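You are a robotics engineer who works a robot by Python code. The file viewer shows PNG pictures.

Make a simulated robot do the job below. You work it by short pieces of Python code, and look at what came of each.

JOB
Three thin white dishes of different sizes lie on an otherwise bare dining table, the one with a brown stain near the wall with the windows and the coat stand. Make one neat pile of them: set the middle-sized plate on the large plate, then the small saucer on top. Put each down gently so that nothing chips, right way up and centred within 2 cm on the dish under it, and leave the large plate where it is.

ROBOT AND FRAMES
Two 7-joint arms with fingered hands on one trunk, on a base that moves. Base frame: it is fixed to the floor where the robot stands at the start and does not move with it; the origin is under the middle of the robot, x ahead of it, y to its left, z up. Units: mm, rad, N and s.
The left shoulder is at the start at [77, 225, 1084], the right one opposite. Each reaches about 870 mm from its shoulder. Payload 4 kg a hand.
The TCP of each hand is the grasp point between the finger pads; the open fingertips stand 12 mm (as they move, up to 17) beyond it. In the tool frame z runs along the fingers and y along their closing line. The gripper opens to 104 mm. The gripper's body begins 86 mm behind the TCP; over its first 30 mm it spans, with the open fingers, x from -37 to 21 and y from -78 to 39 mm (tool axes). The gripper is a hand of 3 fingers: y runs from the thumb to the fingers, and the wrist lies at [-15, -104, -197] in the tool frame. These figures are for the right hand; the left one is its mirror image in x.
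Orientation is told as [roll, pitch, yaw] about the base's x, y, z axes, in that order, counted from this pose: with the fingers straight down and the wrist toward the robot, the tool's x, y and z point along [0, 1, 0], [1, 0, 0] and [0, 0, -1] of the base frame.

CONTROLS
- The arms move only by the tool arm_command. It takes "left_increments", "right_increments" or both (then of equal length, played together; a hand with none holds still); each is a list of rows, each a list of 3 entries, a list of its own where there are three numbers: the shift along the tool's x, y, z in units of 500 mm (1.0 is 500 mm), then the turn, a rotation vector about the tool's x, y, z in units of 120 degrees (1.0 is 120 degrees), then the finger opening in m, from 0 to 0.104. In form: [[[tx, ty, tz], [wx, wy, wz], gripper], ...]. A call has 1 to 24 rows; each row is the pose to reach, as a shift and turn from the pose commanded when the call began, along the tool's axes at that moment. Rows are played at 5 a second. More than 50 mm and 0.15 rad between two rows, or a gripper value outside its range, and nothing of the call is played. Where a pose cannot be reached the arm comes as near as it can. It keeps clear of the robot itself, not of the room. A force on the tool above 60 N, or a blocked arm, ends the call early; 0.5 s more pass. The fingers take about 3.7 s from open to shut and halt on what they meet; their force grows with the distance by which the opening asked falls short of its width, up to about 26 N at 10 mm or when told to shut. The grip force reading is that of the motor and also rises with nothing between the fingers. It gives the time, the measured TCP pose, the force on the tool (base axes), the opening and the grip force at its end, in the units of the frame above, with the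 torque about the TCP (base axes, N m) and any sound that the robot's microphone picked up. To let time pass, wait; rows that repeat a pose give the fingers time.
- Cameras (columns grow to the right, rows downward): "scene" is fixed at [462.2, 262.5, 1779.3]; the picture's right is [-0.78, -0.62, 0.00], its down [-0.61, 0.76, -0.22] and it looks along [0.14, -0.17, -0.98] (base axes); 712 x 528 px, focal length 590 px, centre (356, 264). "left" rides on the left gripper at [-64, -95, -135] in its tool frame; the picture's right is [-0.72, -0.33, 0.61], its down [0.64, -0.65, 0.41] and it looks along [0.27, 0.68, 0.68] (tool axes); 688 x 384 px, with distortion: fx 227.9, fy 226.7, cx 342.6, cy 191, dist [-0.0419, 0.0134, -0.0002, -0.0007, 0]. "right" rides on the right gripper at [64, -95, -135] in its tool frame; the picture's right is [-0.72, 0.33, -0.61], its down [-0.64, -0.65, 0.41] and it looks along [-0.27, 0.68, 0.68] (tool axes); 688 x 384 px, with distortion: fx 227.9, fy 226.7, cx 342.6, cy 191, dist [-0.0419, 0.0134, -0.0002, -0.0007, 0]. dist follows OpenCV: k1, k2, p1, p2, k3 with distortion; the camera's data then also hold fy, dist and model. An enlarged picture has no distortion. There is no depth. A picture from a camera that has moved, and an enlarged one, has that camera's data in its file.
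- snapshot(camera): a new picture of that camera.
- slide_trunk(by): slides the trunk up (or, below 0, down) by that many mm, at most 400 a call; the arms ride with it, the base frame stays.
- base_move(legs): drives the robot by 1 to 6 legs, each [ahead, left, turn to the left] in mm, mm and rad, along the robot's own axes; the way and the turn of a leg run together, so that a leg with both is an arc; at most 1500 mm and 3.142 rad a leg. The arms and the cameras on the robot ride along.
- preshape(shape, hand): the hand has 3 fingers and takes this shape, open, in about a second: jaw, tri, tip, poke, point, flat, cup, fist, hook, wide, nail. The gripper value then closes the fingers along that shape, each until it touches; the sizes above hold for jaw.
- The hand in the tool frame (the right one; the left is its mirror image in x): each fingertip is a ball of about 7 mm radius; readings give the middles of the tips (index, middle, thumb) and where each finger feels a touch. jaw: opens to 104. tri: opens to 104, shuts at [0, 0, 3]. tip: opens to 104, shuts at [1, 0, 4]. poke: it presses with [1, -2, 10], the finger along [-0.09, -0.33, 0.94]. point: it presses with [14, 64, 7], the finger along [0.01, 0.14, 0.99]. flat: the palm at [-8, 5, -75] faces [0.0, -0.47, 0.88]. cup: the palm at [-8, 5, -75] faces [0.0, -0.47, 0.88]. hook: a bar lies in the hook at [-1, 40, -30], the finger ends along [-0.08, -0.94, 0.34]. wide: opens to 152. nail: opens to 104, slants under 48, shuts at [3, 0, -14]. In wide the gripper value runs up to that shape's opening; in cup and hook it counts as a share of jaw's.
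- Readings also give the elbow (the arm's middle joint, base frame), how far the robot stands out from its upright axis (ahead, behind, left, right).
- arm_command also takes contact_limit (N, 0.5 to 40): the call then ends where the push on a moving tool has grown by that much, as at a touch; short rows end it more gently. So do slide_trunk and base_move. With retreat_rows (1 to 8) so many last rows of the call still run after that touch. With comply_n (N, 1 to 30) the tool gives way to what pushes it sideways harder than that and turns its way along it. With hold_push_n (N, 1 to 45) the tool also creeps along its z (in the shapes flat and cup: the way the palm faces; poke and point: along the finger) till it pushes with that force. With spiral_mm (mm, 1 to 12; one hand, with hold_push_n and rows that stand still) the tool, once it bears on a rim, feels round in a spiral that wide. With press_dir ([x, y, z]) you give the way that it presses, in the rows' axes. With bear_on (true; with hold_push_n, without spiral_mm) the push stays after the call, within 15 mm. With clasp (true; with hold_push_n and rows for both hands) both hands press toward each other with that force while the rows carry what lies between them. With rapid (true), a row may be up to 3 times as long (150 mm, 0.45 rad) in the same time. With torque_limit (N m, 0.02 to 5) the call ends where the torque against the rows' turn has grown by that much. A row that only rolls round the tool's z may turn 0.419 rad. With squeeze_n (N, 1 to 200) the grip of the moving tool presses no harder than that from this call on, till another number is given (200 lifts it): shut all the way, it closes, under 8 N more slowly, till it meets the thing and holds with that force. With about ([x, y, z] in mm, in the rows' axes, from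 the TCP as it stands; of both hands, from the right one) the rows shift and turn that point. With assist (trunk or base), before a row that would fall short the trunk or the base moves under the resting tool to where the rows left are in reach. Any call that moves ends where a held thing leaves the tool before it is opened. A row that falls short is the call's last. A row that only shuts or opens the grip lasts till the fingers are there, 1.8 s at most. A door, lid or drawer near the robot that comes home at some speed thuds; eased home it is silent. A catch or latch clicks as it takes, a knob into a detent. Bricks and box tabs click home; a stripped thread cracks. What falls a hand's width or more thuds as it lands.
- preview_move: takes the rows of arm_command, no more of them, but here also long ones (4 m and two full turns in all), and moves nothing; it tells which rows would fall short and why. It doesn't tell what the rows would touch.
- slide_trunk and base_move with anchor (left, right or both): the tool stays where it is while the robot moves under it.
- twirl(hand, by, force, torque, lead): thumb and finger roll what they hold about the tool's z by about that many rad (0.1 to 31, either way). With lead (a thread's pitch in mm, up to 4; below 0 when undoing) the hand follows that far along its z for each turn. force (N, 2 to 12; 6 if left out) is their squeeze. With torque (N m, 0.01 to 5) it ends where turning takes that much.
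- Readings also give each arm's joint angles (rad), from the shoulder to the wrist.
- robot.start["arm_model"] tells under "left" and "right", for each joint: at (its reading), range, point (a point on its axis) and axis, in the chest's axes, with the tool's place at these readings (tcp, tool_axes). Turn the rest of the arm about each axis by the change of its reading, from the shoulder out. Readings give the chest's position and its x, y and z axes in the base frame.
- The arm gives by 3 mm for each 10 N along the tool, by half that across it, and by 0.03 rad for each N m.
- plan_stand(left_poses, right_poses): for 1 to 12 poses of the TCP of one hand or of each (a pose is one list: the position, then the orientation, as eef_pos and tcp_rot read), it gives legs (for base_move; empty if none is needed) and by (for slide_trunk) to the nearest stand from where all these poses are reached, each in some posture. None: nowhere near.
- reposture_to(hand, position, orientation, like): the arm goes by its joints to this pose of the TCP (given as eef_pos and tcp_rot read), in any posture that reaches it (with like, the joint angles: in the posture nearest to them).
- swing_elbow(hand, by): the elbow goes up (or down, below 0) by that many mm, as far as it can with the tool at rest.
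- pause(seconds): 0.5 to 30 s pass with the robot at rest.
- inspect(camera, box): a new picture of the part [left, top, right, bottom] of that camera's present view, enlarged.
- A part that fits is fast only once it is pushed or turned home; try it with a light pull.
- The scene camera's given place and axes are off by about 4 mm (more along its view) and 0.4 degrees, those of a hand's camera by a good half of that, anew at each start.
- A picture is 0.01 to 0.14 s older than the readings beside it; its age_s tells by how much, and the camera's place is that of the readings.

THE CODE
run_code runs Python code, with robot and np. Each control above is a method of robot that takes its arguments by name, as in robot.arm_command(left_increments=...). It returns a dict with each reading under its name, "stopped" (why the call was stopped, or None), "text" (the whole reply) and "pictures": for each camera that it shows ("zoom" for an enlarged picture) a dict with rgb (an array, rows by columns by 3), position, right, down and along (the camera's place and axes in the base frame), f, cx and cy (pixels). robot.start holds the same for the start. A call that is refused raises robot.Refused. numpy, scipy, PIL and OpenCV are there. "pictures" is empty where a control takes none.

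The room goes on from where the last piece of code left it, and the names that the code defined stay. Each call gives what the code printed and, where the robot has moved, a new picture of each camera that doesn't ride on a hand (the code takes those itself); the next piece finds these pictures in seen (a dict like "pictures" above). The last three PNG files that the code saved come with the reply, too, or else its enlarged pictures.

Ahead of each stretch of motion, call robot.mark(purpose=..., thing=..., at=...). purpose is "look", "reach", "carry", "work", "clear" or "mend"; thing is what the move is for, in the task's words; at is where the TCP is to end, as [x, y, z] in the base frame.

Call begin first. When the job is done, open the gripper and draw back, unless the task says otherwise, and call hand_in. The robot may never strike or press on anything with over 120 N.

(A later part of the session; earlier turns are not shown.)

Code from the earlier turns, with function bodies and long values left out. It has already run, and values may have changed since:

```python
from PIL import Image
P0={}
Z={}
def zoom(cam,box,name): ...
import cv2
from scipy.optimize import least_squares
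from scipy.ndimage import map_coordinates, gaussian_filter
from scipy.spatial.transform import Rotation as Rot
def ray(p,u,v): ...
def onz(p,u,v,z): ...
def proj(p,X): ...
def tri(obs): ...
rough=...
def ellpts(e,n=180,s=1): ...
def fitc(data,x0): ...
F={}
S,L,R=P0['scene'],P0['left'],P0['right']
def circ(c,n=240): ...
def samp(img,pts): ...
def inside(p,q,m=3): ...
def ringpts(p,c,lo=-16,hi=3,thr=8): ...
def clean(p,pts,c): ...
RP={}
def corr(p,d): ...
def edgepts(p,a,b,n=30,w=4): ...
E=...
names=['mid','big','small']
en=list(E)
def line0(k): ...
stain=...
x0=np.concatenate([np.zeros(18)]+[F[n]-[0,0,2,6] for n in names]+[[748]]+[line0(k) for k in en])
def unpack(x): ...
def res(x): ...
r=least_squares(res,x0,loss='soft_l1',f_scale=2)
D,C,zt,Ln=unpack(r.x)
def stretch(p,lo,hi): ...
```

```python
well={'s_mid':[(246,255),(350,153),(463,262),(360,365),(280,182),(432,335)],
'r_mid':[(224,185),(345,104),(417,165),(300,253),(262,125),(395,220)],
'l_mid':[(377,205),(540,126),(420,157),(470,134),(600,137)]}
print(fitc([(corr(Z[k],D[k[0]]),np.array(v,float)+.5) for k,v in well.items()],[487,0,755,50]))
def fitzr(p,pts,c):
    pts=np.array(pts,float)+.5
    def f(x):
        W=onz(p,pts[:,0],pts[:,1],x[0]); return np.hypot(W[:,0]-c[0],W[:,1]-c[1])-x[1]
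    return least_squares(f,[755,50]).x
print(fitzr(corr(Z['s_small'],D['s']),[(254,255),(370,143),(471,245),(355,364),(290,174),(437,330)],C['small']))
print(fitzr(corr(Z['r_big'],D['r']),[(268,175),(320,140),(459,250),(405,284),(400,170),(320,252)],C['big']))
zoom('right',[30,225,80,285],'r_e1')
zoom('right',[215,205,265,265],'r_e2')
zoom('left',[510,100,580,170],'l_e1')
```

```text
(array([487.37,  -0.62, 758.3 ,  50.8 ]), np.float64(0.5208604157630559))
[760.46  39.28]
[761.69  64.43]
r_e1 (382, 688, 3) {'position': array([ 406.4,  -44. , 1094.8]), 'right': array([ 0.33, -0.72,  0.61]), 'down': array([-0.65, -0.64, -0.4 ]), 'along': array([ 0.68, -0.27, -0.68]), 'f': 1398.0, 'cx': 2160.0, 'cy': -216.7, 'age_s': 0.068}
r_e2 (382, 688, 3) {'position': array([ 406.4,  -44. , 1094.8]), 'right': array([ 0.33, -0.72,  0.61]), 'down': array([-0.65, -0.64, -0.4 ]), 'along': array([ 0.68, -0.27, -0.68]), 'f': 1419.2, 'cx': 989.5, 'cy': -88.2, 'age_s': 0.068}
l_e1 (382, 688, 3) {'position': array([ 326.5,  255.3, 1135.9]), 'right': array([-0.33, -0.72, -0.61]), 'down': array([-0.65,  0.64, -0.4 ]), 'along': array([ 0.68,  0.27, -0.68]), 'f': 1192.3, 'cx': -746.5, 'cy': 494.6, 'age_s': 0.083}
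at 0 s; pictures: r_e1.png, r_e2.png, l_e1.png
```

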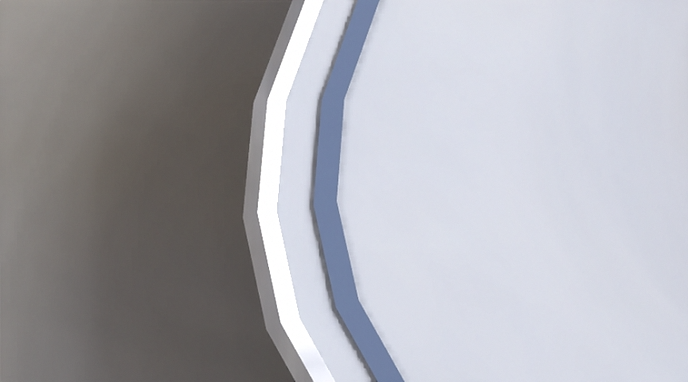

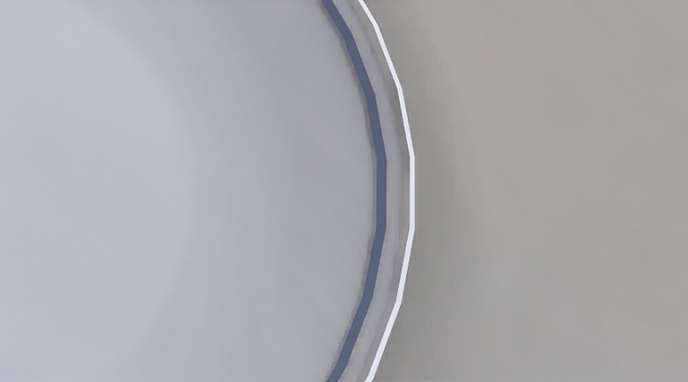

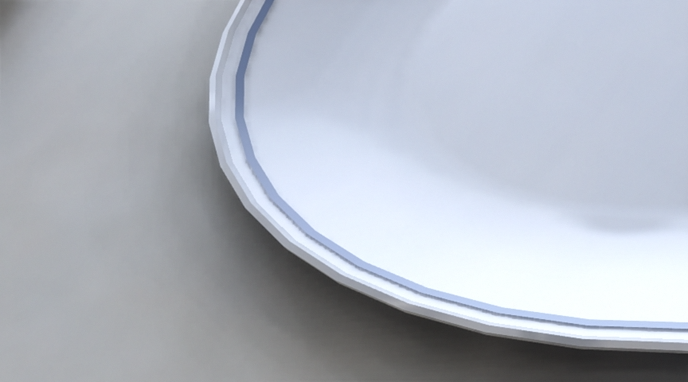

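```python
Sc,Lc,Rc=corr(S,D['s']),corr(L,D['l']),corr(R,D['r'])
th=Ln['near'][0]; nT=np.array([np.cos(th),np.sin(th),0]); lT=np.array([-np.sin(th),np.cos(th),0]); print('heading',th)
B=np.array([*C['big'][:2],0])
def T(X): X=np.atleast_2d(X); return np.stack([X@nT-Ln['near'][1],(X-B)@lT,X[:,2]],1).round(0)
for n in names: print(n,T(C[n][:3]))
print('robot',T([0,0,0.]))
for nm,p,u,v,z in [('legR',Lc,630,272,0),('legL',Lc,402,252,0),('chairlegR',Lc,583,242,0),('chairlegL',Lc,433,236,0),('wheelFL',Sc,427,430,50),('wheelFLfront',Sc,405,425,50),('wheelFL',Lc,582,342,50),('basefront',Sc,483,425,250),('wheelR2',Sc,568,345,60),('wheelL2',Sc,488,463,60),('wheelL3',Sc,556,512,60),
  ('chair seat R',Sc,545,280,450),('chair seat R',Sc,603,250,450),('chair back R',Sc,712,215,800),('chair back R',Sc,685,0,850),('floor',Sc,356,528,0),('floor',Sc,0,528,0),('floor',Sc,540,528,0),('corner',Sc,548,305,751),('corner',Sc,537,328,751),('cornerL',Sc,72,434,751),('chest',Sc,597,470,1100)]:
    X=onz(p,u,v,z); print(nm,X.round(0),T(X))
def R_of(rot): return Rot.from_euler('xyz',rot).as_matrix()@np.array([[0,1,0],[1,0,0],[0,0,-1.]])
def rot_of(M): return Rot.from_matrix(M@np.array([[0,1,0],[1,0,0],[0,0,-1.]]).T).as_euler('xyz')
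def pinchR(u,a):
    # u: outward horizontal unit vector from the dish's centre; a: tool z below the horizontal
    u=np.array(u,float); up=np.array([0,0,1.])
    z=-u*np.cos(a)-up*np.sin(a); y=u*np.sin(a)-up*np.cos(a)
    return np.stack([np.cross(y,z),y,z],1)
AM=robot.start['arm_model']
def fk(h,q):
    m=AM[h]; M=np.eye(3); t=np.zeros(3); pts=[]
    for i in range(7):
        p=np.array(m['point'][i]); ax=np.array(m['axis'][i]); ax=ax/np.linalg.norm(ax); pts.append(M@p+t)
        Ri=Rot.from_rotvec(ax*(q[i]-m['at'][i])).as_matrix()
        t=t+M@(p-Ri@p); M=M@Ri
    return M@np.array(m['tcp'])+t, M@np.array(m['tool_axes']).T, np.array(pts)
def ik(h,P,M,q0,w=0.3):
    rg=np.array(AM[h]['range']); q0=np.clip(q0,rg[:,0]+1e-3,rg[:,1]-1e-3)
    def f(q):
        p,m,_=fk(h,q); return np.concatenate([p-P,200*Rot.from_matrix(m@M.T).as_rotvec(),w*(q-q0)])
    r=least_squares(f,q0,bounds=(rg[:,0],rg[:,1])); return r.x,np.linalg.norm(r.fun[:6])
RAD={'mid':94.5,'big':124.8,'small':74}
for dz in (0,120):
  print('dz',dz)
  for h,sg in (('left',1),('right',-1)):
    q=np.array(AM[h]['at'])
    for n,rr in (('mid',95),('big',95),('small',74),('big',74)):
        t=T(C[n][:3])[0]; P=np.array([t[0]+300,t[1]+sg*rr,768-1083-dz])
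        q,e=ik(h,P,pinchR([0,sg,0],np.radians(45)),q,w=2); print(h,n,q,round(e,1),'elbow',(fk(h,q)[2][3]+[0,0,1083+dz]).round(0))
lp=[list(np.r_[C[n][:2],768]+lT*RAD[n])+list(rot_of(pinchR(lT,np.radians(45)))) for n in names]
rp=[list(np.r_[C[n][:2],768]-lT*RAD[n])+list(rot_of(pinchR(-lT,np.radians(45)))) for n in names]
print(robot.plan_stand(left_poses=np.array(lp).tolist(),right_poses=np.array(rp).tolist())['text'])
```

```text
heading -0.6808576778410473
mid [[ 142. -254.  767.]]
big [[306.   0. 772.]]
small [[122. 256. 766.]]
robot [[-237. -560.    0.]]
legR [[338. -51.   0.]] [[  58. -387.    0.]]
legL [[833. 555.   0.]] [[ 61. 396.   0.]]
chairlegR [[466. -38.   0.]] [[ 149. -297.    0.]]
chairlegL [[806. 375.   0.]] [[154. 239.   0.]]
wheelFL [[245. 208.  50.]] [[-177. -245.   50.]]
wheelFLfront [[302. 235.  50.]] [[-150. -188.   50.]]
wheelFL [[246. 204.  50.]] [[-174. -247.   50.]]
basefront [[167. 117. 250.]] [[-181. -364.  250.]]
wheelR2 [[  67. -236.   60.]] [[ -36. -702.   60.]]
wheelL2 [[ 60. 174.  60.]] [[-300. -388.   60.]]
wheelL3 [[-160.  162.   60.]] [[-464. -535.   60.]]
chair seat R [[ 281. -214.  450.]] [[ 117. -550.  450.]]
chair seat R [[ 216. -357.  450.]] [[ 155. -702.  450.]]
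chair back R [[ 166. -364.  800.]] [[ 122. -739.  800.]]
chair back R [[ 428. -652.  850.]] [[ 506. -798.  850.]]
floor [[236. 542.   0.]] [[-395.   10.    0.]]
floor [[1020. 1161.    0.]] [[-175.  984.    0.]]
floor [[-170.  222.    0.]] [[-509. -495.    0.]]
corner [[293. -73. 751.]] [[  36. -432.  751.]]
corner [[285. -27. 751.]] [[   2. -402.  751.]]
cornerL [[796. 604. 751.]] [[  2. 410. 751.]]
chest [[ 206.  159. 1100.]] [[-177. -307. 1100.]]
dz 0
left mid [ 0.62 -0.14 -0.66  1.63  0.43 -2.01  2.61] 0.1 elbow [263. 142. 837.]
left big [ 0.72  0.31 -0.29  1.42  0.68 -1.92  2.09] 0.0 elbow [314. 285. 876.]
left small [ 0.06  0.74  0.15  2.01  0.98 -2.01  1.87] 0.0 elbow [116. 443. 853.]
left big [ 0.73  0.27 -0.3   1.4   0.64 -1.92  2.11] 0.0 elbow [317. 270. 876.]
right mid [ 0.11  0.74  0.15  1.92  0.96 -2.01  1.81] 0.0 elbow [ 132. -444.  856.]
right big [ 0.71  0.29 -0.27  1.42  0.64 -1.93  2.08] 0.0 elbow [ 313. -280.  873.]
right small [ 0.6  -0.19 -0.7   1.62  0.4  -2.01  2.65] 0.0 elbow [ 254. -126.  836.]
right big [ 0.74  0.27 -0.31  1.4   0.65 -1.92  2.12] 0.0 elbow [ 318. -272.  876.]
dz 120
left mid [ 0.37 -0.24 -0.6   1.42  0.13 -1.74  2.35] 0.1 elbow [196. 123. 925.]
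left big [ 0.6   0.17 -0.21  1.19  0.45 -1.68  1.9 ] 0.0 elbow [283. 250. 960.]
left small [-0.02  0.49  0.13  1.82  0.65 -1.83  1.6 ] 0.0 elbow [ 91. 379. 924.]
left big [ 0.61  0.1  -0.17  1.18  0.36 -1.69  1.89] 0.0 elbow [283. 227. 959.]
right mid [ 0.03  0.59  0.09  1.72  0.74 -1.77  1.62] 0.0 elbow [ 108. -405.  940.]
right big [ 0.6   0.17 -0.22  1.19  0.45 -1.68  1.91] 0.0 elbow [ 283. -252.  961.]
right small [ 0.38 -0.26 -0.68  1.41  0.15 -1.73  2.43] 0.0 elbow [ 194. -118.  927.]
right big [ 0.62  0.16 -0.28  1.18  0.47 -1.66  1.96] 0.0 elbow [ 288. -246.  964.]
legs: [[375.0, 375.0, 0.0], [0.0, 0.0, -0.262]]
by: 0.0
at 0 s; pictures: scene
```

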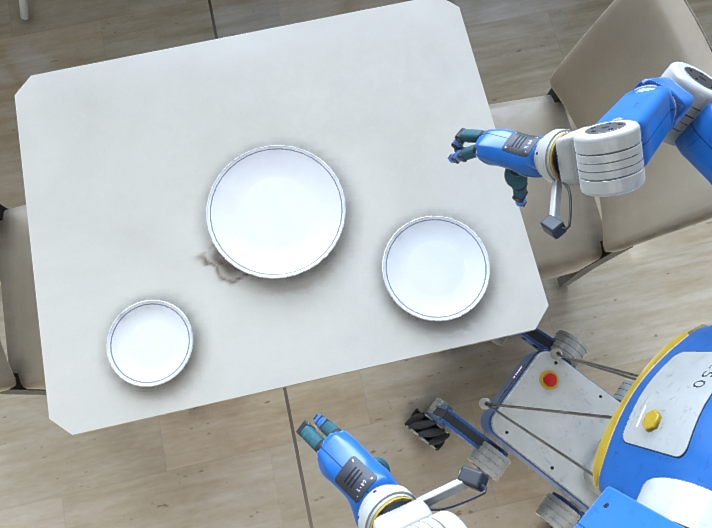

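```python
def arc(p,leg,n=40,mode='a'):
    x,y,h=p; o=[]
    for i in range(n):
        hh=h+leg[2]/n/2 if mode=='a' else p[2]
        x+=(leg[0]*np.cos(hh)-leg[1]*np.sin(hh))/n; y+=(leg[0]*np.sin(hh)+leg[1]*np.cos(hh))/n; h+=leg[2]/n; o.append((x,y,h))
    return np.array(o)
def legto(p,g):
    d=g[2]-p[2]; c=np.array(g[:2])-p[:2]; k=1 if abs(d)<1e-6 else (d/2)/np.sin(d/2); hh=p[2]+d/2
    return [k*(c[0]*np.cos(hh)+c[1]*np.sin(hh)),k*(-c[0]*np.sin(hh)+c[1]*np.cos(hh)),d]
boxes=[(-331,305,160,250),(-331,305,-250,-160),(-331,190,-160,160)]
obst={'leg':(338,-51,32),'chf':(466,-38,25),'chr':(195,-355,25),'legL':(833,555,32),'chL':(806,375,25)}
def clr(path):
    o={}
    for k,(X,Y,rr) in obst.items():
        m=[]
        for x,y,h in path:
            a=(X-x)*np.cos(h)+(Y-y)*np.sin(h); b=-(X-x)*np.sin(h)+(Y-y)*np.cos(h)
            m.append(min(np.hypot(max(b0-a,0,a-b1),max(b2-b,0,b-b3)) for b0,b1,b2,b3 in boxes)-rr)
        o[k]=round(min(m))
    back=min(T([x-331*np.cos(h)-s*250*np.sin(h),y-331*np.sin(h)+s*250*np.cos(h),0])[0,0] for x,y,h in path for s in(1,-1))
    return o,back
goal=B-nT*(306+310); goal=np.array([goal[0],goal[1],th]); print(goal, clr([(0,0,0)]))
for l1 in ([-50,300,-0.5],[-30,330,-0.5],[-70,330,-0.68],[-40,360,-0.68],[-20,380,-0.55],[-60,330,-0.4]):
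    for md in 'ab':
        p1=arc((0,0,0),l1,mode=md); l2=legto(p1[-1],goal); p2=arc(p1[-1],l2)
        print(l1,md,np.round(l2,2),clr(p1),clr(p2))
zoom('left',[530,190,688,384],'l_floor')
zoom('scene',[390,310,600,490],'s_floor')
```

```text
[295.53 481.59  -0.68] ({'leg': 82, 'chf': 177, 'chr': 80, 'legL': 578, 'chL': 491}, np.float64(-651.0))
[-50, 300, -0.5] a [123.32 301.67  -0.18] ({'leg': 59, 'chf': 177, 'chr': 85, 'legL': 426, 'chL': 368}, np.float64(-776.0)) ({'leg': 65, 'chf': 136, 'chr': 269, 'legL': 128, 'chL': 134}, np.float64(-774.0))
[-50, 300, -0.5] b [186.19 343.68  -0.18] ({'leg': 66, 'chf': 177, 'chr': 85, 'legL': 496, 'chL': 443}, np.float64(-835.0)) ({'leg': 82, 'chf': 136, 'chr': 283, 'legL': 128, 'chL': 134}, np.float64(-831.0))
[-30, 330, -0.5] a [114.57 267.03  -0.18] ({'leg': 45, 'chf': 175, 'chr': 86, 'legL': 392, 'chL': 342}, np.float64(-771.0)) ({'leg': 65, 'chf': 136, 'chr': 292, 'legL': 128, 'chL': 134}, np.float64(-768.0))
[-30, 330, -0.5] b [186.28 307.57  -0.18] ({'leg': 56, 'chf': 176, 'chr': 86, 'legL': 467, 'chL': 424}, np.float64(-838.0)) ({'leg': 87, 'chf': 136, 'chr': 306, 'legL': 128, 'chL': 134}, np.float64(-834.0))
[-70, 330, -0.68] a [ 99.53 278.08  -0.  ] ({'leg': 74, 'chf': 179, 'chr': 85, 'legL': 423, 'chL': 346}, np.float64(-754.0)) ({'leg': 74, 'chf': 136, 'chr': 283, 'legL': 128, 'chL': 134}, np.float64(-738.0))
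[-70, 330, -0.68] b [188.76 347.79  -0.  ] ({'leg': 77, 'chf': 179, 'chr': 85, 'legL': 519, 'chL': 448}, np.float64(-830.0)) ({'leg': 89, 'chf': 136, 'chr': 322, 'legL': 128, 'chL': 134}, np.float64(-825.0))
[-40, 360, -0.68] a [ 81.62 240.52  -0.  ] ({'leg': 61, 'chf': 178, 'chr': 86, 'legL': 381, 'chL': 307}, np.float64(-744.0)) ({'leg': 72, 'chf': 136, 'chr': 295, 'legL': 128, 'chL': 134}, np.float64(-721.0))
[-40, 360, -0.68] b [184.31 305.6   -0.  ] ({'leg': 69, 'chf': 178, 'chr': 86, 'legL': 484, 'chL': 424}, np.float64(-826.0)) ({'leg': 93, 'chf': 136, 'chr': 337, 'legL': 128, 'chL': 134}, np.float64(-821.0))
[-20, 380, -0.55] a [107.26 216.89  -0.13] ({'leg': 37, 'chf': 171, 'chr': 87, 'legL': 352, 'chL': 310}, np.float64(-767.0)) ({'leg': 76, 'chf': 136, 'chr': 327, 'legL': 128, 'chL': 134}, np.float64(-761.0))
[-20, 380, -0.55] b [199.13 265.3   -0.13] ({'leg': 50, 'chf': 174, 'chr': 87, 'legL': 446, 'chL': 414}, np.float64(-852.0)) ({'leg': 99, 'chf': 136, 'chr': 349, 'legL': 128, 'chL': 134}, np.float64(-848.0))
[-60, 330, -0.4] a [171.83 276.82  -0.28] ({'leg': 47, 'chf': 175, 'chr': 86, 'legL': 429, 'chL': 402}, np.float64(-829.0)) ({'leg': 82, 'chf': 136, 'chr': 317, 'legL': 128, 'chL': 134}, np.float64(-825.0))
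[-60, 330, -0.4] b [227.62 313.94  -0.28] ({'leg': 53, 'chf': 176, 'chr': 86, 'legL': 495, 'chL': 461}, np.float64(-878.0)) ({'leg': 94, 'chf': 136, 'chr': 321, 'legL': 128, 'chL': 134}, np.float64(-874.0))
l_floor (382, 688, 3) {'position': array([ 326.5,  255.3, 1135.9]), 'right': array([-0.33, -0.72, -0.61]), 'down': array([-0.65,  0.64, -0.4 ]), 'along': array([ 0.68,  0.27, -0.68]), 'f': 431.2, 'cx': -4.2, 'cy': 1.8, 'age_s': 0.083}
s_floor (528, 712, 3) {'position': array([ 462.2,  262.5, 1779.3]), 'right': array([-0.78, -0.62,  0.  ]), 'down': array([-0.61,  0.76, -0.22]), 'along': array([ 0.14, -0.17, -0.98]), 'f': 1729.1, 'cx': -51.7, 'cy': -134.9, 'age_s': 0.071}
at 0 s; pictures: l_floor.png, s_floor.png
```

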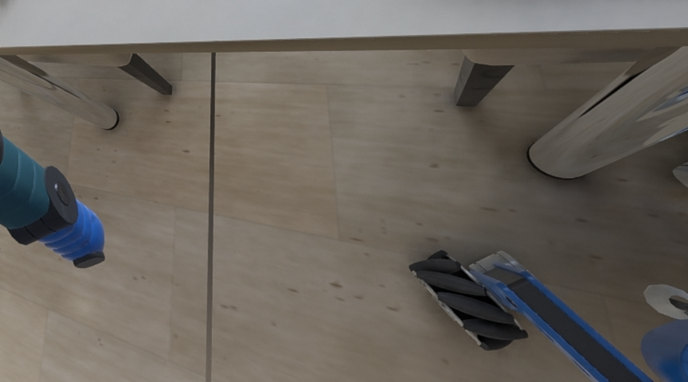

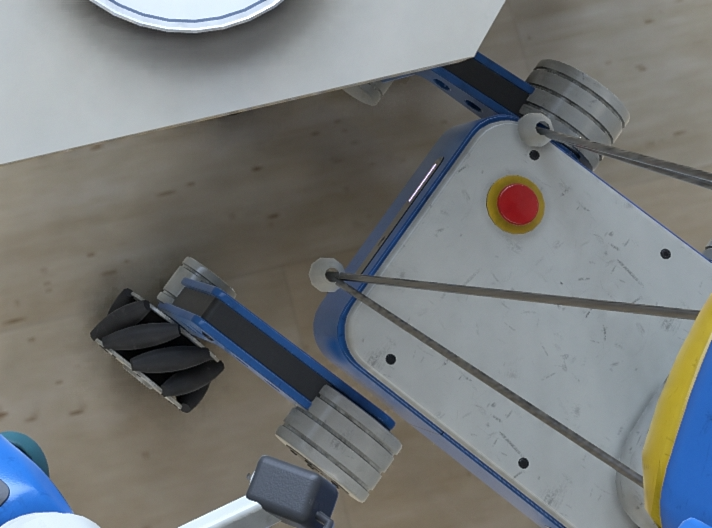

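```python
robot.mark(purpose='reach',thing='middle-sized plate',at=[float(v) for v in (np.r_[C['mid'][:2],768]-lT*94).round(0)])
r=robot.base_move(legs=[[-70,330,-0.68],[100,278,0]])
print(r['text']); last=r
def snaps(tag,cams=('left','right'),save=True):
    o={}
    for c in cams:
        p=robot.snapshot(camera=c)['pictures'][c]; o[c]=p
        if save: Image.fromarray(p['rgb']).resize((p['rgb'].shape[1]*2,p['rgb'].shape[0]*2),Image.LANCZOS).save(f'{c}_{tag}.png')
    return o
P1=snaps('1')
```

```text
time: 4.0
left_eef_pos: [819.4, 462.7, 1000.4]
left_tcp_rot: [0.004, 0.003, -0.679]
left_ft_force: [0.1, -0.2, 0.6]
left_torque: [0.02, -0.02, -0.04]
left_finger_gap: 103.7
left_finger_force: 0.0
left_shape: jaw
left_fingertips: [[-5.4, 58.5, 2.2], [10.0, 58.7, 4.2], [0.2, -60.1, 1.3]]
left_joint angles: [0.365, 1.063, 0.351, 2.417, 1.201, -1.965, 0.698]
left_elbow: [751.6, 756.0, 961.1]
right_eef_pos: [613.7, 79.1, 959.7]
right_tcp_rot: [0.002, 0.002, -0.681]
right_ft_force: [-0.2, -0.6, 0.5]
right_torque: [0.01, 0.01, 0.0]
right_finger_gap: 103.5
right_finger_force: 0.0
right_shape: jaw
right_fingertips: [[5.9, 57.9, 3.1], [-10.5, 58.6, 4.3], [0.6, -59.1, 1.5]]
right_joint angles: [0.913, 0.712, -0.49, 2.25, 0.778, -2.011, 1.084]
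right_elbow: [315.6, -27.8, 969.6]
trunk travel left (down, up): [-498.0, 442.0]
robot x, y, heading: [292.3, 482.9, -0.68]
stands out: [577.0, 338.0, 582.0, 459.0]
chest position: [295.5, 479.7, 1082.0]
chest axes: [[0.7777, -0.6286, -0.0018], [0.6286, 0.7777, 0.001], [0.0007, -0.0019, 1.0]]
at 4 s; pictures: scene, left_1.png, right_1.png
```

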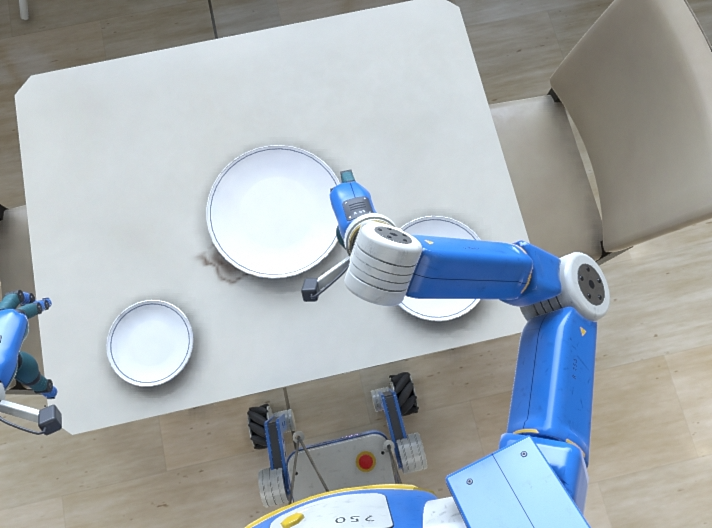

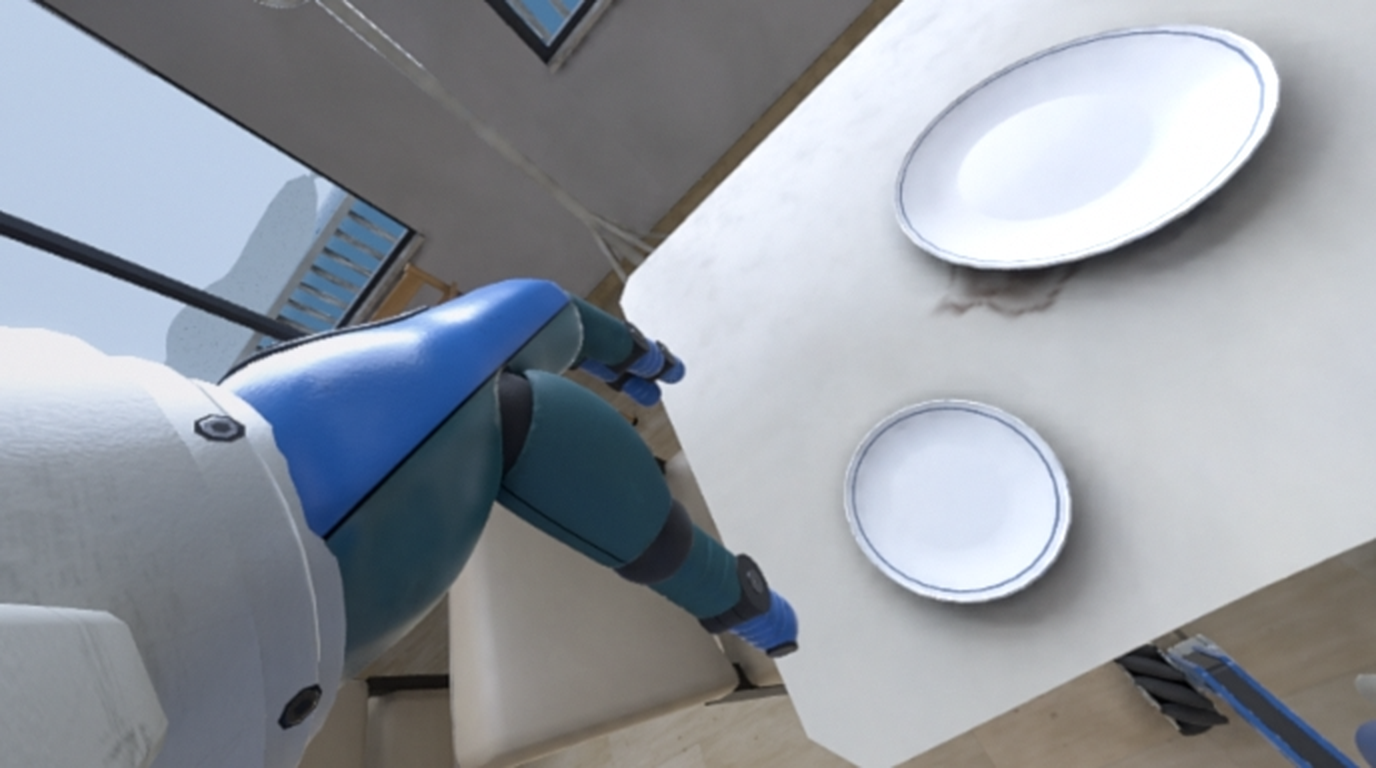

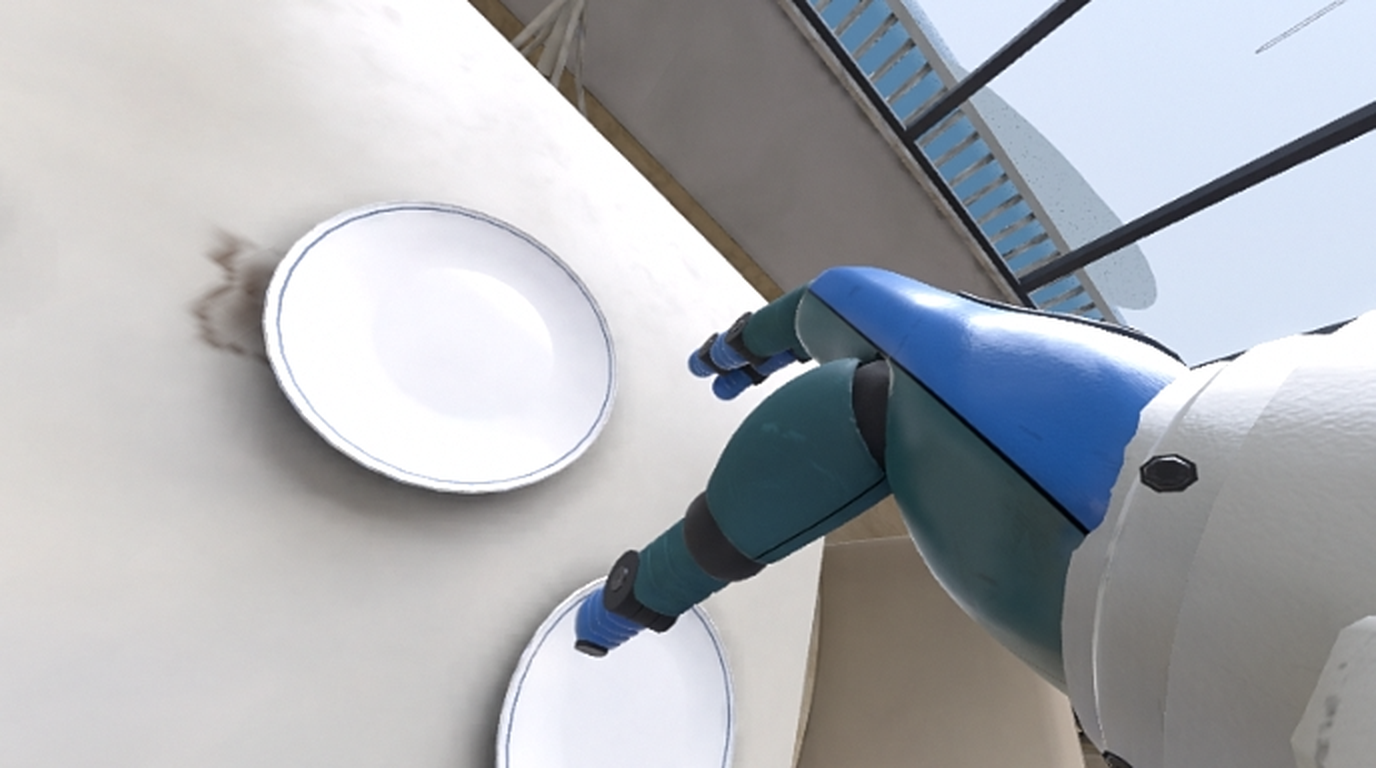

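```python
def autobox(p,c,m=8):
    q=proj(p,circ([c[0],c[1],c[2],c[3]+8])); h,w=p['rgb'].shape[:2]
    return [int(max(0,q[:,0].min()-m)),int(max(0,q[:,1].min()-m)),int(min(w,q[:,0].max()+m)),int(min(h,q[:,1].max()+m))]
def qz(cam,box): return robot.inspect(camera=cam,box=[int(b) for b in box])['pictures']['zoom']
OBS=[(k[0],'0',k[2:],Z[k],RP[k]) for k in RP]   # cam, view, dish, picture, ring points
def addobs(cam,view,n,full,c=None,store=True):
    c=C[n] if c is None else c
    p=qz(cam,autobox(full,c)); pts=ringpts(p,c,-7,7); pts,x=clean(p,pts,c); print(cam,view,n,len(pts),x)
    if store: OBS.append((cam[0],view,n,p,pts))
    return p,pts
addobs('left','1','small',P1['left']);addobs('left','1','big',P1['left']);addobs('right','1','big',P1['right']);addobs('right','1','mid',P1['right'])
Z['l1_stain']=qz('left',[460,120,545,170]); Z['r1_stain']=qz('right',[85,105,150,185])
Image.fromarray(Z['l1_stain']['rgb']).save('a.png');Image.fromarray(Z['r1_stain']['rgb']).save('b.png')
HS=('left','right'); SG={'left':1,'right':-1}; UP=np.array([0,0,1.])
CMD={h:[np.array(last[h+'_eef_pos']),R_of([0,0,-0.680]),0.104] for h in HS}
def rows_of(h,poses,cur=None):
    p0,M0,_=cur or CMD[h]
    return [[(M0.T@(p-p0)/500).tolist(),(Rot.from_matrix(M0.T@M).as_rotvec()/np.radians(120)).tolist(),float(g)] for p,M,g in poses]
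def ease(t): return t*t*(3-2*t)
def path(a,b,n,c1=None,c2=None,e=0.7,rs=(0,1),gs=(0,1)):
    p0,M0,g0=a; p1,M1,g1=b; rv=Rot.from_matrix(M0.T@M1).as_rotvec()
    c1=p0+(p1-p0)/3 if c1 is None else c1; c2=p0+2*(p1-p0)/3 if c2 is None else c2
    o=[]
    for i in range(1,n+1):
        u=i/n; t=e*ease(u)+(1-e)*u
        p=(1-t)**3*p0+3*(1-t)**2*t*c1+3*(1-t)*t*t*c2+t**3*p1
        ur=np.clip((u-rs[0])/(rs[1]-rs[0]),0,1); tr=e*ease(ur)+(1-e)*ur; tg=np.clip((u-gs[0])/(gs[1]-gs[0]),0,1)
        o.append([p,M0@Rot.from_rotvec(rv*tr).as_matrix(),g0+(g1-g0)*tg])
    return o
def axis(ang): return Rot.from_rotvec([0,0,np.radians(ang)]).apply(lT)
def steps(h,P):
    Q=[CMD[h]]+P
    return max(np.linalg.norm(b[0]-a[0]) for a,b in zip(Q,Q[1:])),max(Rot.from_matrix(a[1].T@b[1]).magnitude() for a,b in zip(Q,Q[1:]))
A=np.radians(42)
ch=np.array(last['chest position']); CA=np.array(last['chest axes']).T
for ang in (0,-15,-30):
    pl={h:path(CMD[h],[np.r_[C['mid'][:2],815]+SG[h]*axis(ang)*120,pinchR(SG[h]*axis(ang),A),0.022],19) for h in HS}
    print(ang,[steps(h,pl[h]) for h in HS])
    print(robot.preview_move(left_increments=rows_of('left',pl['left']+[[np.r_[C['mid'][:2],768]+axis(ang)*95,pl['left'][-1][1],0.02]]),right_increments=rows_of('right',pl['right']+[[np.r_[C['mid'][:2],768]-axis(ang)*95,pl['right'][-1][1],0.02]]))['text'])
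    for dz in (0,100):
      for h in HS:
        q,e=ik(h,CA.T@(np.r_[C['mid'][:2],768-dz]+SG[h]*axis(ang)*95-ch),CA.T@pl[h][-1][1],np.array(last[h+'_joint angles']),w=2); print(dz,h,q,round(e,1),fk(h,q)[2][3]+[0,0,1082+dz])
```

```text
left 1 small 178 [793.93 408.83  66.12]
left 1 big 158 [776.49  98.69 115.89]
right 1 big 180 [775.32  90.54 118.49]
right 1 mid 70 [486.44  -4.96  88.43]
0 [(np.float64(34.55338647799451), 0.12327790817207154), (np.float64(21.47226110465229), 0.1233809725348977)]
every row is in reach
left fingertips at the last pose, as now bent (base frame): [[575.0, 100.0, 724.0], [562.0, 111.0, 722.0], [522.0, 44.0, 811.0]]
right fingertips at the last pose, as now bent (base frame): [[410.0, -104.0, 724.0], [397.0, -94.0, 723.0], [455.0, -40.0, 812.0]]
0 left [ 0.54 -0.22 -0.55  1.63  0.3  -2.01  2.46] 0.1 [239.93 123.44 826.87]
0 right [ 0.14  0.72  0.17  1.87  0.98 -2.01  1.78] 0.0 [ 140.54 -439.06  852.98]
100 left [ 0.39 -0.23 -0.56  1.47  0.18 -1.76  2.33] 0.1 [201.86 126.24 905.76]
100 right [ 0.07  0.59  0.13  1.71  0.79 -1.82  1.61] 0.0 [ 120.48 -405.47  921.35]
-15 [(np.float64(35.04102333152139), 0.10788806137294442), (np.float64(21.68658116111659), 0.13936859707952032)]
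every row is in reach
left fingertips at the last pose, as now bent (base frame): [[598.0, 74.0, 724.0], [588.0, 88.0, 722.0], [531.0, 33.0, 811.0]]
right fingertips at the last pose, as now bent (base frame): [[386.0, -81.0, 724.0], [376.0, -67.0, 723.0], [445.0, -30.0, 812.0]]
0 left [ 0.67 -0.2  -0.48  1.47  0.39 -1.97  2.18] 0.1 [270.95 122.62 848.87]
0 right [ 0.02  0.68  0.24  2.03  0.96 -2.01  2.05] 0.0 [ 103.3  -431.69  838.5 ]
100 left [ 0.55 -0.2  -0.52  1.29  0.31 -1.73  2.08] 0.1 [244.43 128.06 927.95]
100 right [-0.04  0.44  0.25  1.87  0.66 -1.88  1.79] 0.0 [  84.93 -369.66  895.96]
-30 [(np.float64(36.14399915075454), 0.09340733901932727), (np.float64(21.616855084360445), 0.15575107275614164)]
every row is in reach
left fingertips at the last pose, as now bent (base frame): [[613.0, 43.0, 724.0], [607.0, 59.0, 722.0], [538.0, 21.0, 811.0]]
right fingertips at the last pose, as now bent (base frame): [[368.0, -51.0, 724.0], [362.0, -35.0, 723.0], [438.0, -18.0, 812.0]]
0 left [ 0.83 -0.18 -0.46  1.24  0.5  -1.9   1.92] 0.1 [305.28 118.24 882.29]
0 right [-0.08  0.62  0.27  2.18  0.92 -2.01  2.33] 0.0 [  70.51 -418.48  825.64]
100 left [ 0.73 -0.21 -0.49  1.04  0.42 -1.66  1.81] 0.1 [284.17 116.4  962.68]
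100 right [-0.12  0.28  0.32  2.02  0.52 -1.91  1.96] 0.0 [  55.9  -322.86  876.69]
at 4 s; pictures: scene, a.png, b.png
```

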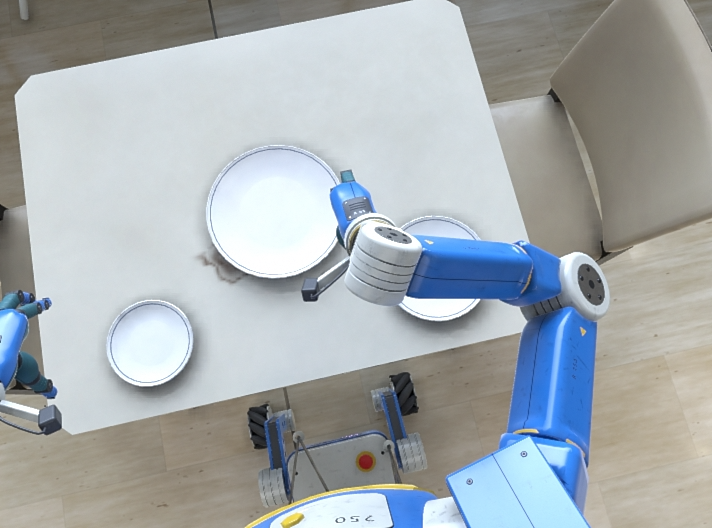

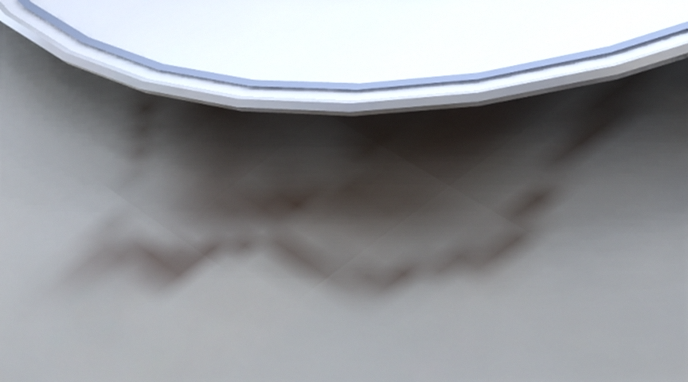

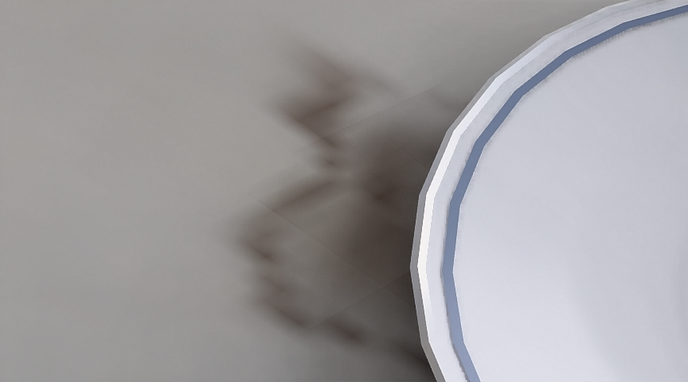

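```python
U1=axis(-8)
robot.mark(purpose='reach',thing='middle-sized plate',at=[float(v) for v in (np.r_[C['mid'][:2],770]-U1*96).round(0)])
r=robot.slide_trunk(by=110,anchor='both'); last=r
def brief(r):
    print('t',r['time'],'stopped',r['stopped'])
    for h in HS:
        p=np.array(r[h+'_eef_pos']); M=R_of(r[h+'_tcp_rot'])
        print(h,p,'err',p-CMD[h][0],'rot',Rot.from_matrix(M@CMD[h][1].T).as_rotvec()*1000,'F',r[h+'_ft_force'],'T',r[h+'_torque'],'gap',r[h+'_finger_gap'],r[h+'_finger_force'],r[h+'_fingertips'])
    known=('time','left_eef_pos','right_eef','left_tcp','right_tcp','left_ft_force:','right_ft_force:','left_torque','right_torque','left_finger_gap','right_finger_gap','left_finger_force','right_finger_force','left_fingertips','right_fingertips','left_shape','right_shape','trunk travel','stands out','chest axes','robot x')
    print('\n'.join(l for l in r['text'].split('\n') if not l.startswith(known)))
brief(r)
LOG=[]
def go(pl,**kw):
    global last
    a={h+'_increments':rows_of(h,pl[h]) for h in pl}
    r=robot.arm_command(**a,**kw); last=r
    for h in pl:
        if r['stopped'] is None: CMD[h]=[x.copy() if hasattr(x,'copy') else x for x in pl[h][-1]]
        else: CMD[h]=[np.array(r[h+'_eef_pos']),R_of(r[h+'_tcp_rot']),pl[h][-1][2]]
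    LOG.append(r); brief(r); return r
assert r['stopped'] is None
for h in HS:
    if np.linalg.norm(np.array(r[h+'_eef_pos'])-CMD[h][0])>2: CMD[h][0]=np.array(r[h+'_eef_pos'])
pl={}
for h in HS:
    e=np.r_[C['mid'][:2],812]+SG[h]*U1*122; p0=CMD[h][0]
    c1=p0+(e-p0)*np.array([.4,.4,.2]); c2=p0+(e-p0)*np.array([.85,.85,.6])
    pl[h]=path(CMD[h],[e,pinchR(SG[h]*U1,A),0.020],19,c1,c2,gs=(0,0.9))
print([steps(h,pl[h]) for h in HS])
pv=robot.preview_move(left_increments=rows_of('left',pl['left']),right_increments=rows_of('right',pl['right']))['text']; print(pv)
assert pv.startswith('every row')
r=go(pl)
P2=snaps('2')
```

```text
t 6.2 stopped None
left [820.3 464.7 997.9] err [ 0.9  2.  -2.5] rot [0.18 5.   1.01] F [0.2, 0.0, 0.1] T [0.03, 0.03, 0.0] gap 103.7 0.0 [[-5.4, 58.5, 2.2], [10.0, 58.7, 4.2], [0.2, -60.1, 1.3]]
right [617.6  81.4 959.3] err [ 3.9  2.3 -0.4] rot [-1.56  1.26  2.  ] F [-0.9, -0.2, -0.4] T [-0.01, 0.01, 0.0] gap 103.7 0.1 [[5.9, 57.9, 3.1], [-10.5, 58.6, 4.3], [0.6, -59.1, 1.5]]
left_joint angles: [0.028, 0.92, 0.269, 2.477, 0.904, -1.724, 0.567]
left_elbow: [683.1, 792.0, 1005.2]
right_joint angles: [0.698, 0.735, -0.66, 2.25, 0.552, -1.785, 1.089]
right_elbow: [270.2, -11.9, 1026.3]
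chest position: [296.9, 481.2, 1190.0]
[(np.float64(38.49108505299251), 0.11497945235660534), (np.float64(24.269778778599584), 0.13184850906787518)]
every row is in reach
left fingertips at the last pose, as now bent (base frame): [[607.0, 103.0, 770.0], [595.0, 116.0, 769.0], [546.0, 55.0, 858.0]]
right fingertips at the last pose, as now bent (base frame): [[373.0, -113.0, 769.0], [361.0, -101.0, 767.0], [425.0, -56.0, 856.0]]
t 11.1 stopped None
left [576.5  83.5 815.2] err [-0.19  0.61  3.2 ] rot [ 1.28 -5.31  1.65] F [-0.1, -0.3, 0.1] T [-0.02, 0.0, 0.03] gap 20.2 0.2 [[-6.2, 16.6, 3.7], [11.1, 17.1, 4.5], [0.1, -18.7, 3.5]]
right [396.5 -84.  813.1] err [-1.71 -0.52  1.1 ] rot [-0.13 -1.82  2.79] F [0.5, 0.9, -0.2] T [0.03, 0.01, -0.02] gap 19.1 0.1 [[6.0, 17.4, 4.6], [-11.3, 16.6, 3.3], [-0.1, -18.1, 3.1]]
left_joint angles: [0.81, 0.213, -0.96, 1.552, 0.885, -1.595, 2.637]
left_elbow: [695.3, 460.4, 987.3]
right_joint angles: [-0.04, 0.826, 0.103, 1.833, 1.037, -1.728, 1.859]
right_elbow: [71.5, 67.3, 976.2]
left joints allow a turn about the tool's z of: [6.283, -0.873]
right joints allow a turn about the tool's z of: [1.571, -4.189]
chest position: [296.3, 478.3, 1191.6]
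at 11 s; pictures: scene, left_2.png, right_2.png
```

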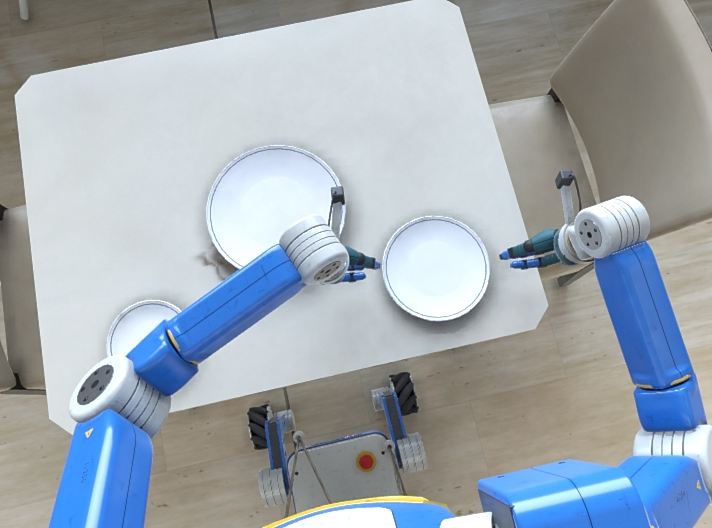

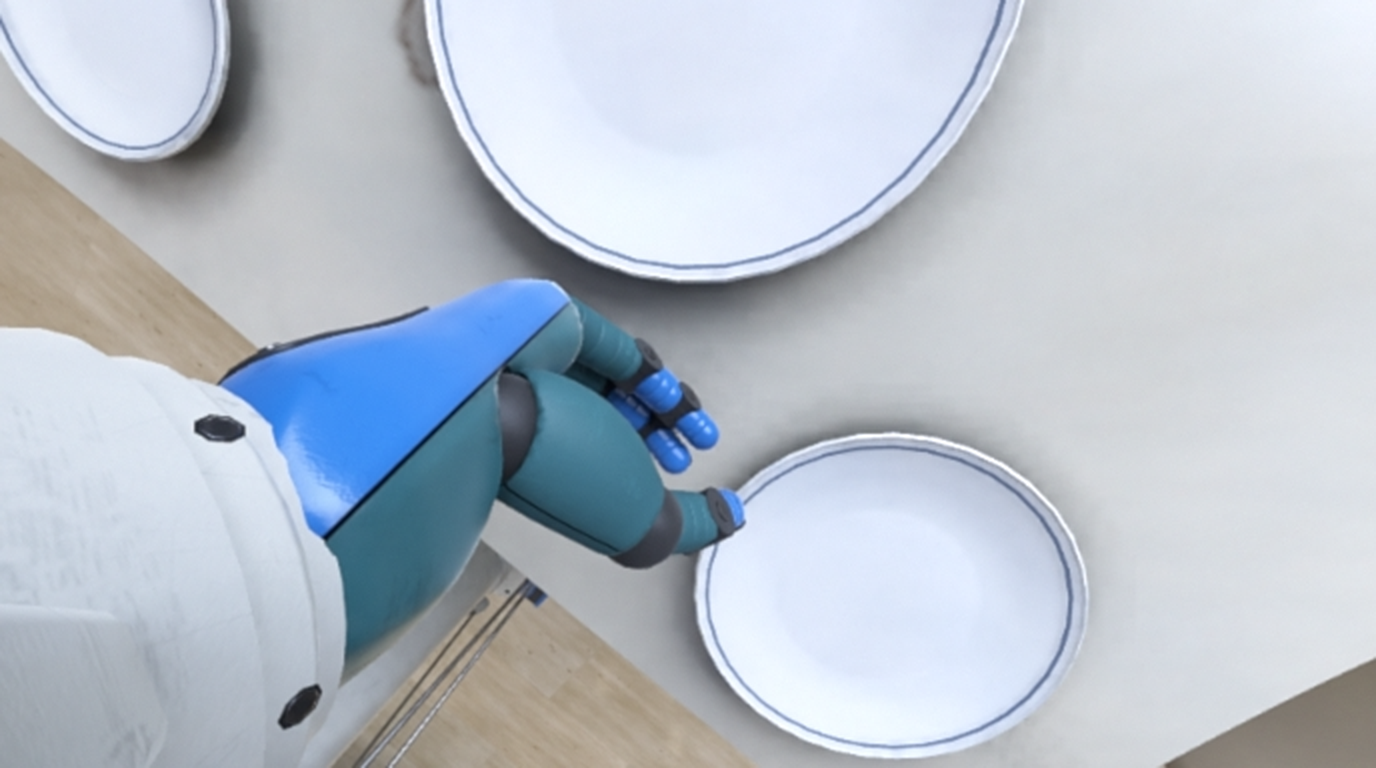

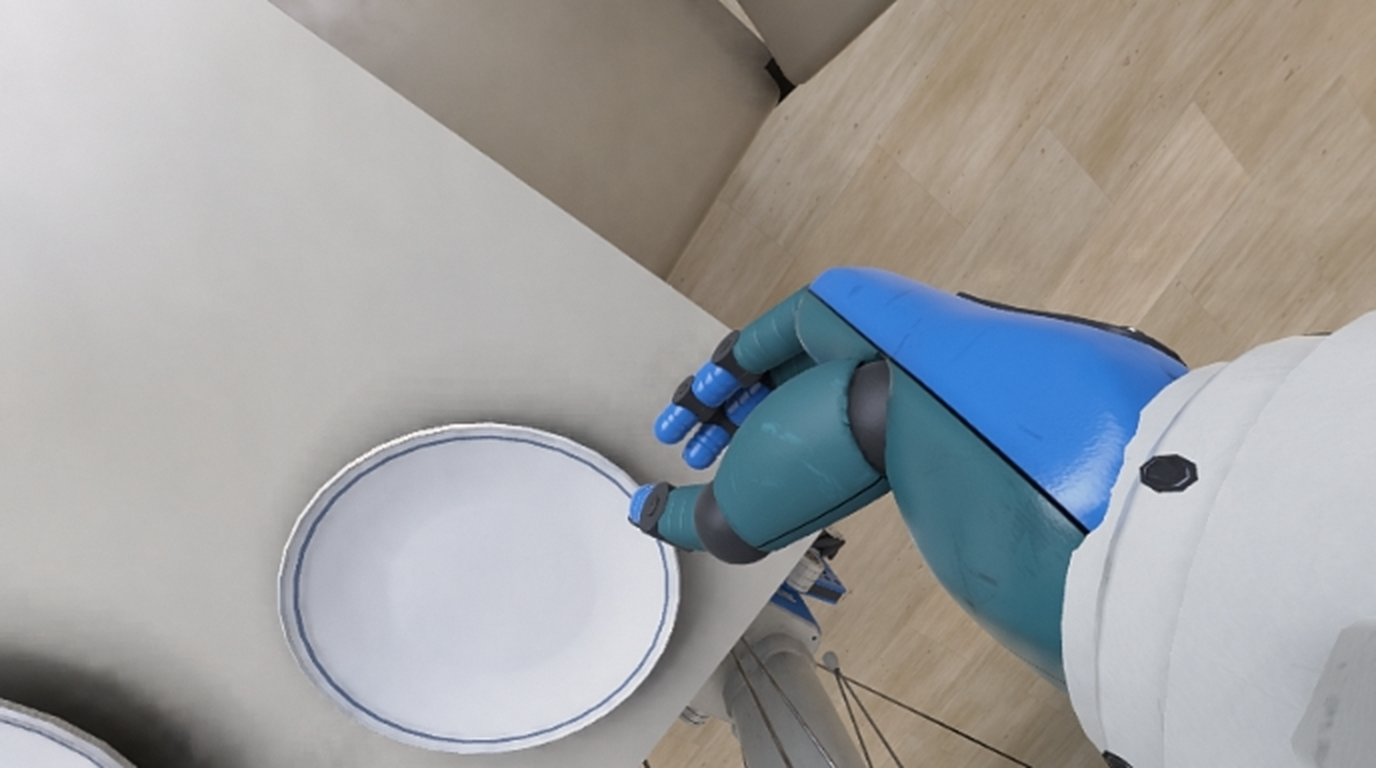

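```python
for h in HS: addobs(h,'2','mid',P2[h])
addobs('left','2','big',P2['left']); addobs('left','2','small',P2['left'])
Z['r2_f']=qz('right',[305,155,405,275]); Z['l2_f']=qz('left',[285,155,385,275]); Z['s2_r']=qz('scene',[485,210,575,280]); Z['s2_l']=qz('scene',[320,230,400,295])
for k in ('r2_f','l2_f'): Image.fromarray(Z[k]['rgb'][:,170:520]).resize((1050,1146),Image.LANCZOS).save(k+'.png')
Image.fromarray(np.hstack([Z['s2_l']['rgb'],Z['s2_r']['rgb']])).save('c.png')
R2=last
def tips(r,h): return np.array(r[h+'_eef_pos'])+np.array(r[h+'_fingertips'])@R_of(r[h+'_tcp_rot']).T
print((proj(Z['r2_f'],tips(last,'right'))-[170,0])*3,(proj(Z['l2_f'],tips(last,'left'))-[170,0])*3)
print(proj(corr(Z['s2_l'],D['s']),tips(last,'left')),proj(corr(Z['s2_r'],D['s']),tips(last,'right'))+[712,0])
rr=robot.snapshot(camera='left'); print(rr['text'][:600])
```

```text
left 2 mid 169 [485.65   0.5   86.89]
right 2 mid 157 [483.49  -4.44  87.43]
left 2 big 84 [769.25  94.02 115.91]
left 2 small 89 [786.92 404.96  66.09]
[[295.87 581.24]
 [444.34 701.85]
 [198.64 963.06]] [[694.14 573.53]
 [555.34 690.9 ]
 [796.76 960.02]]
[[371.44 294.58]
 [379.68 376.12]
 [491.04 287.91]] [[950.71 337.85]
 [965.24 410.32]
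 [886.11 344.01]]
taken
at 11 s; pictures: r2_f.png, l2_f.png, c.png
```

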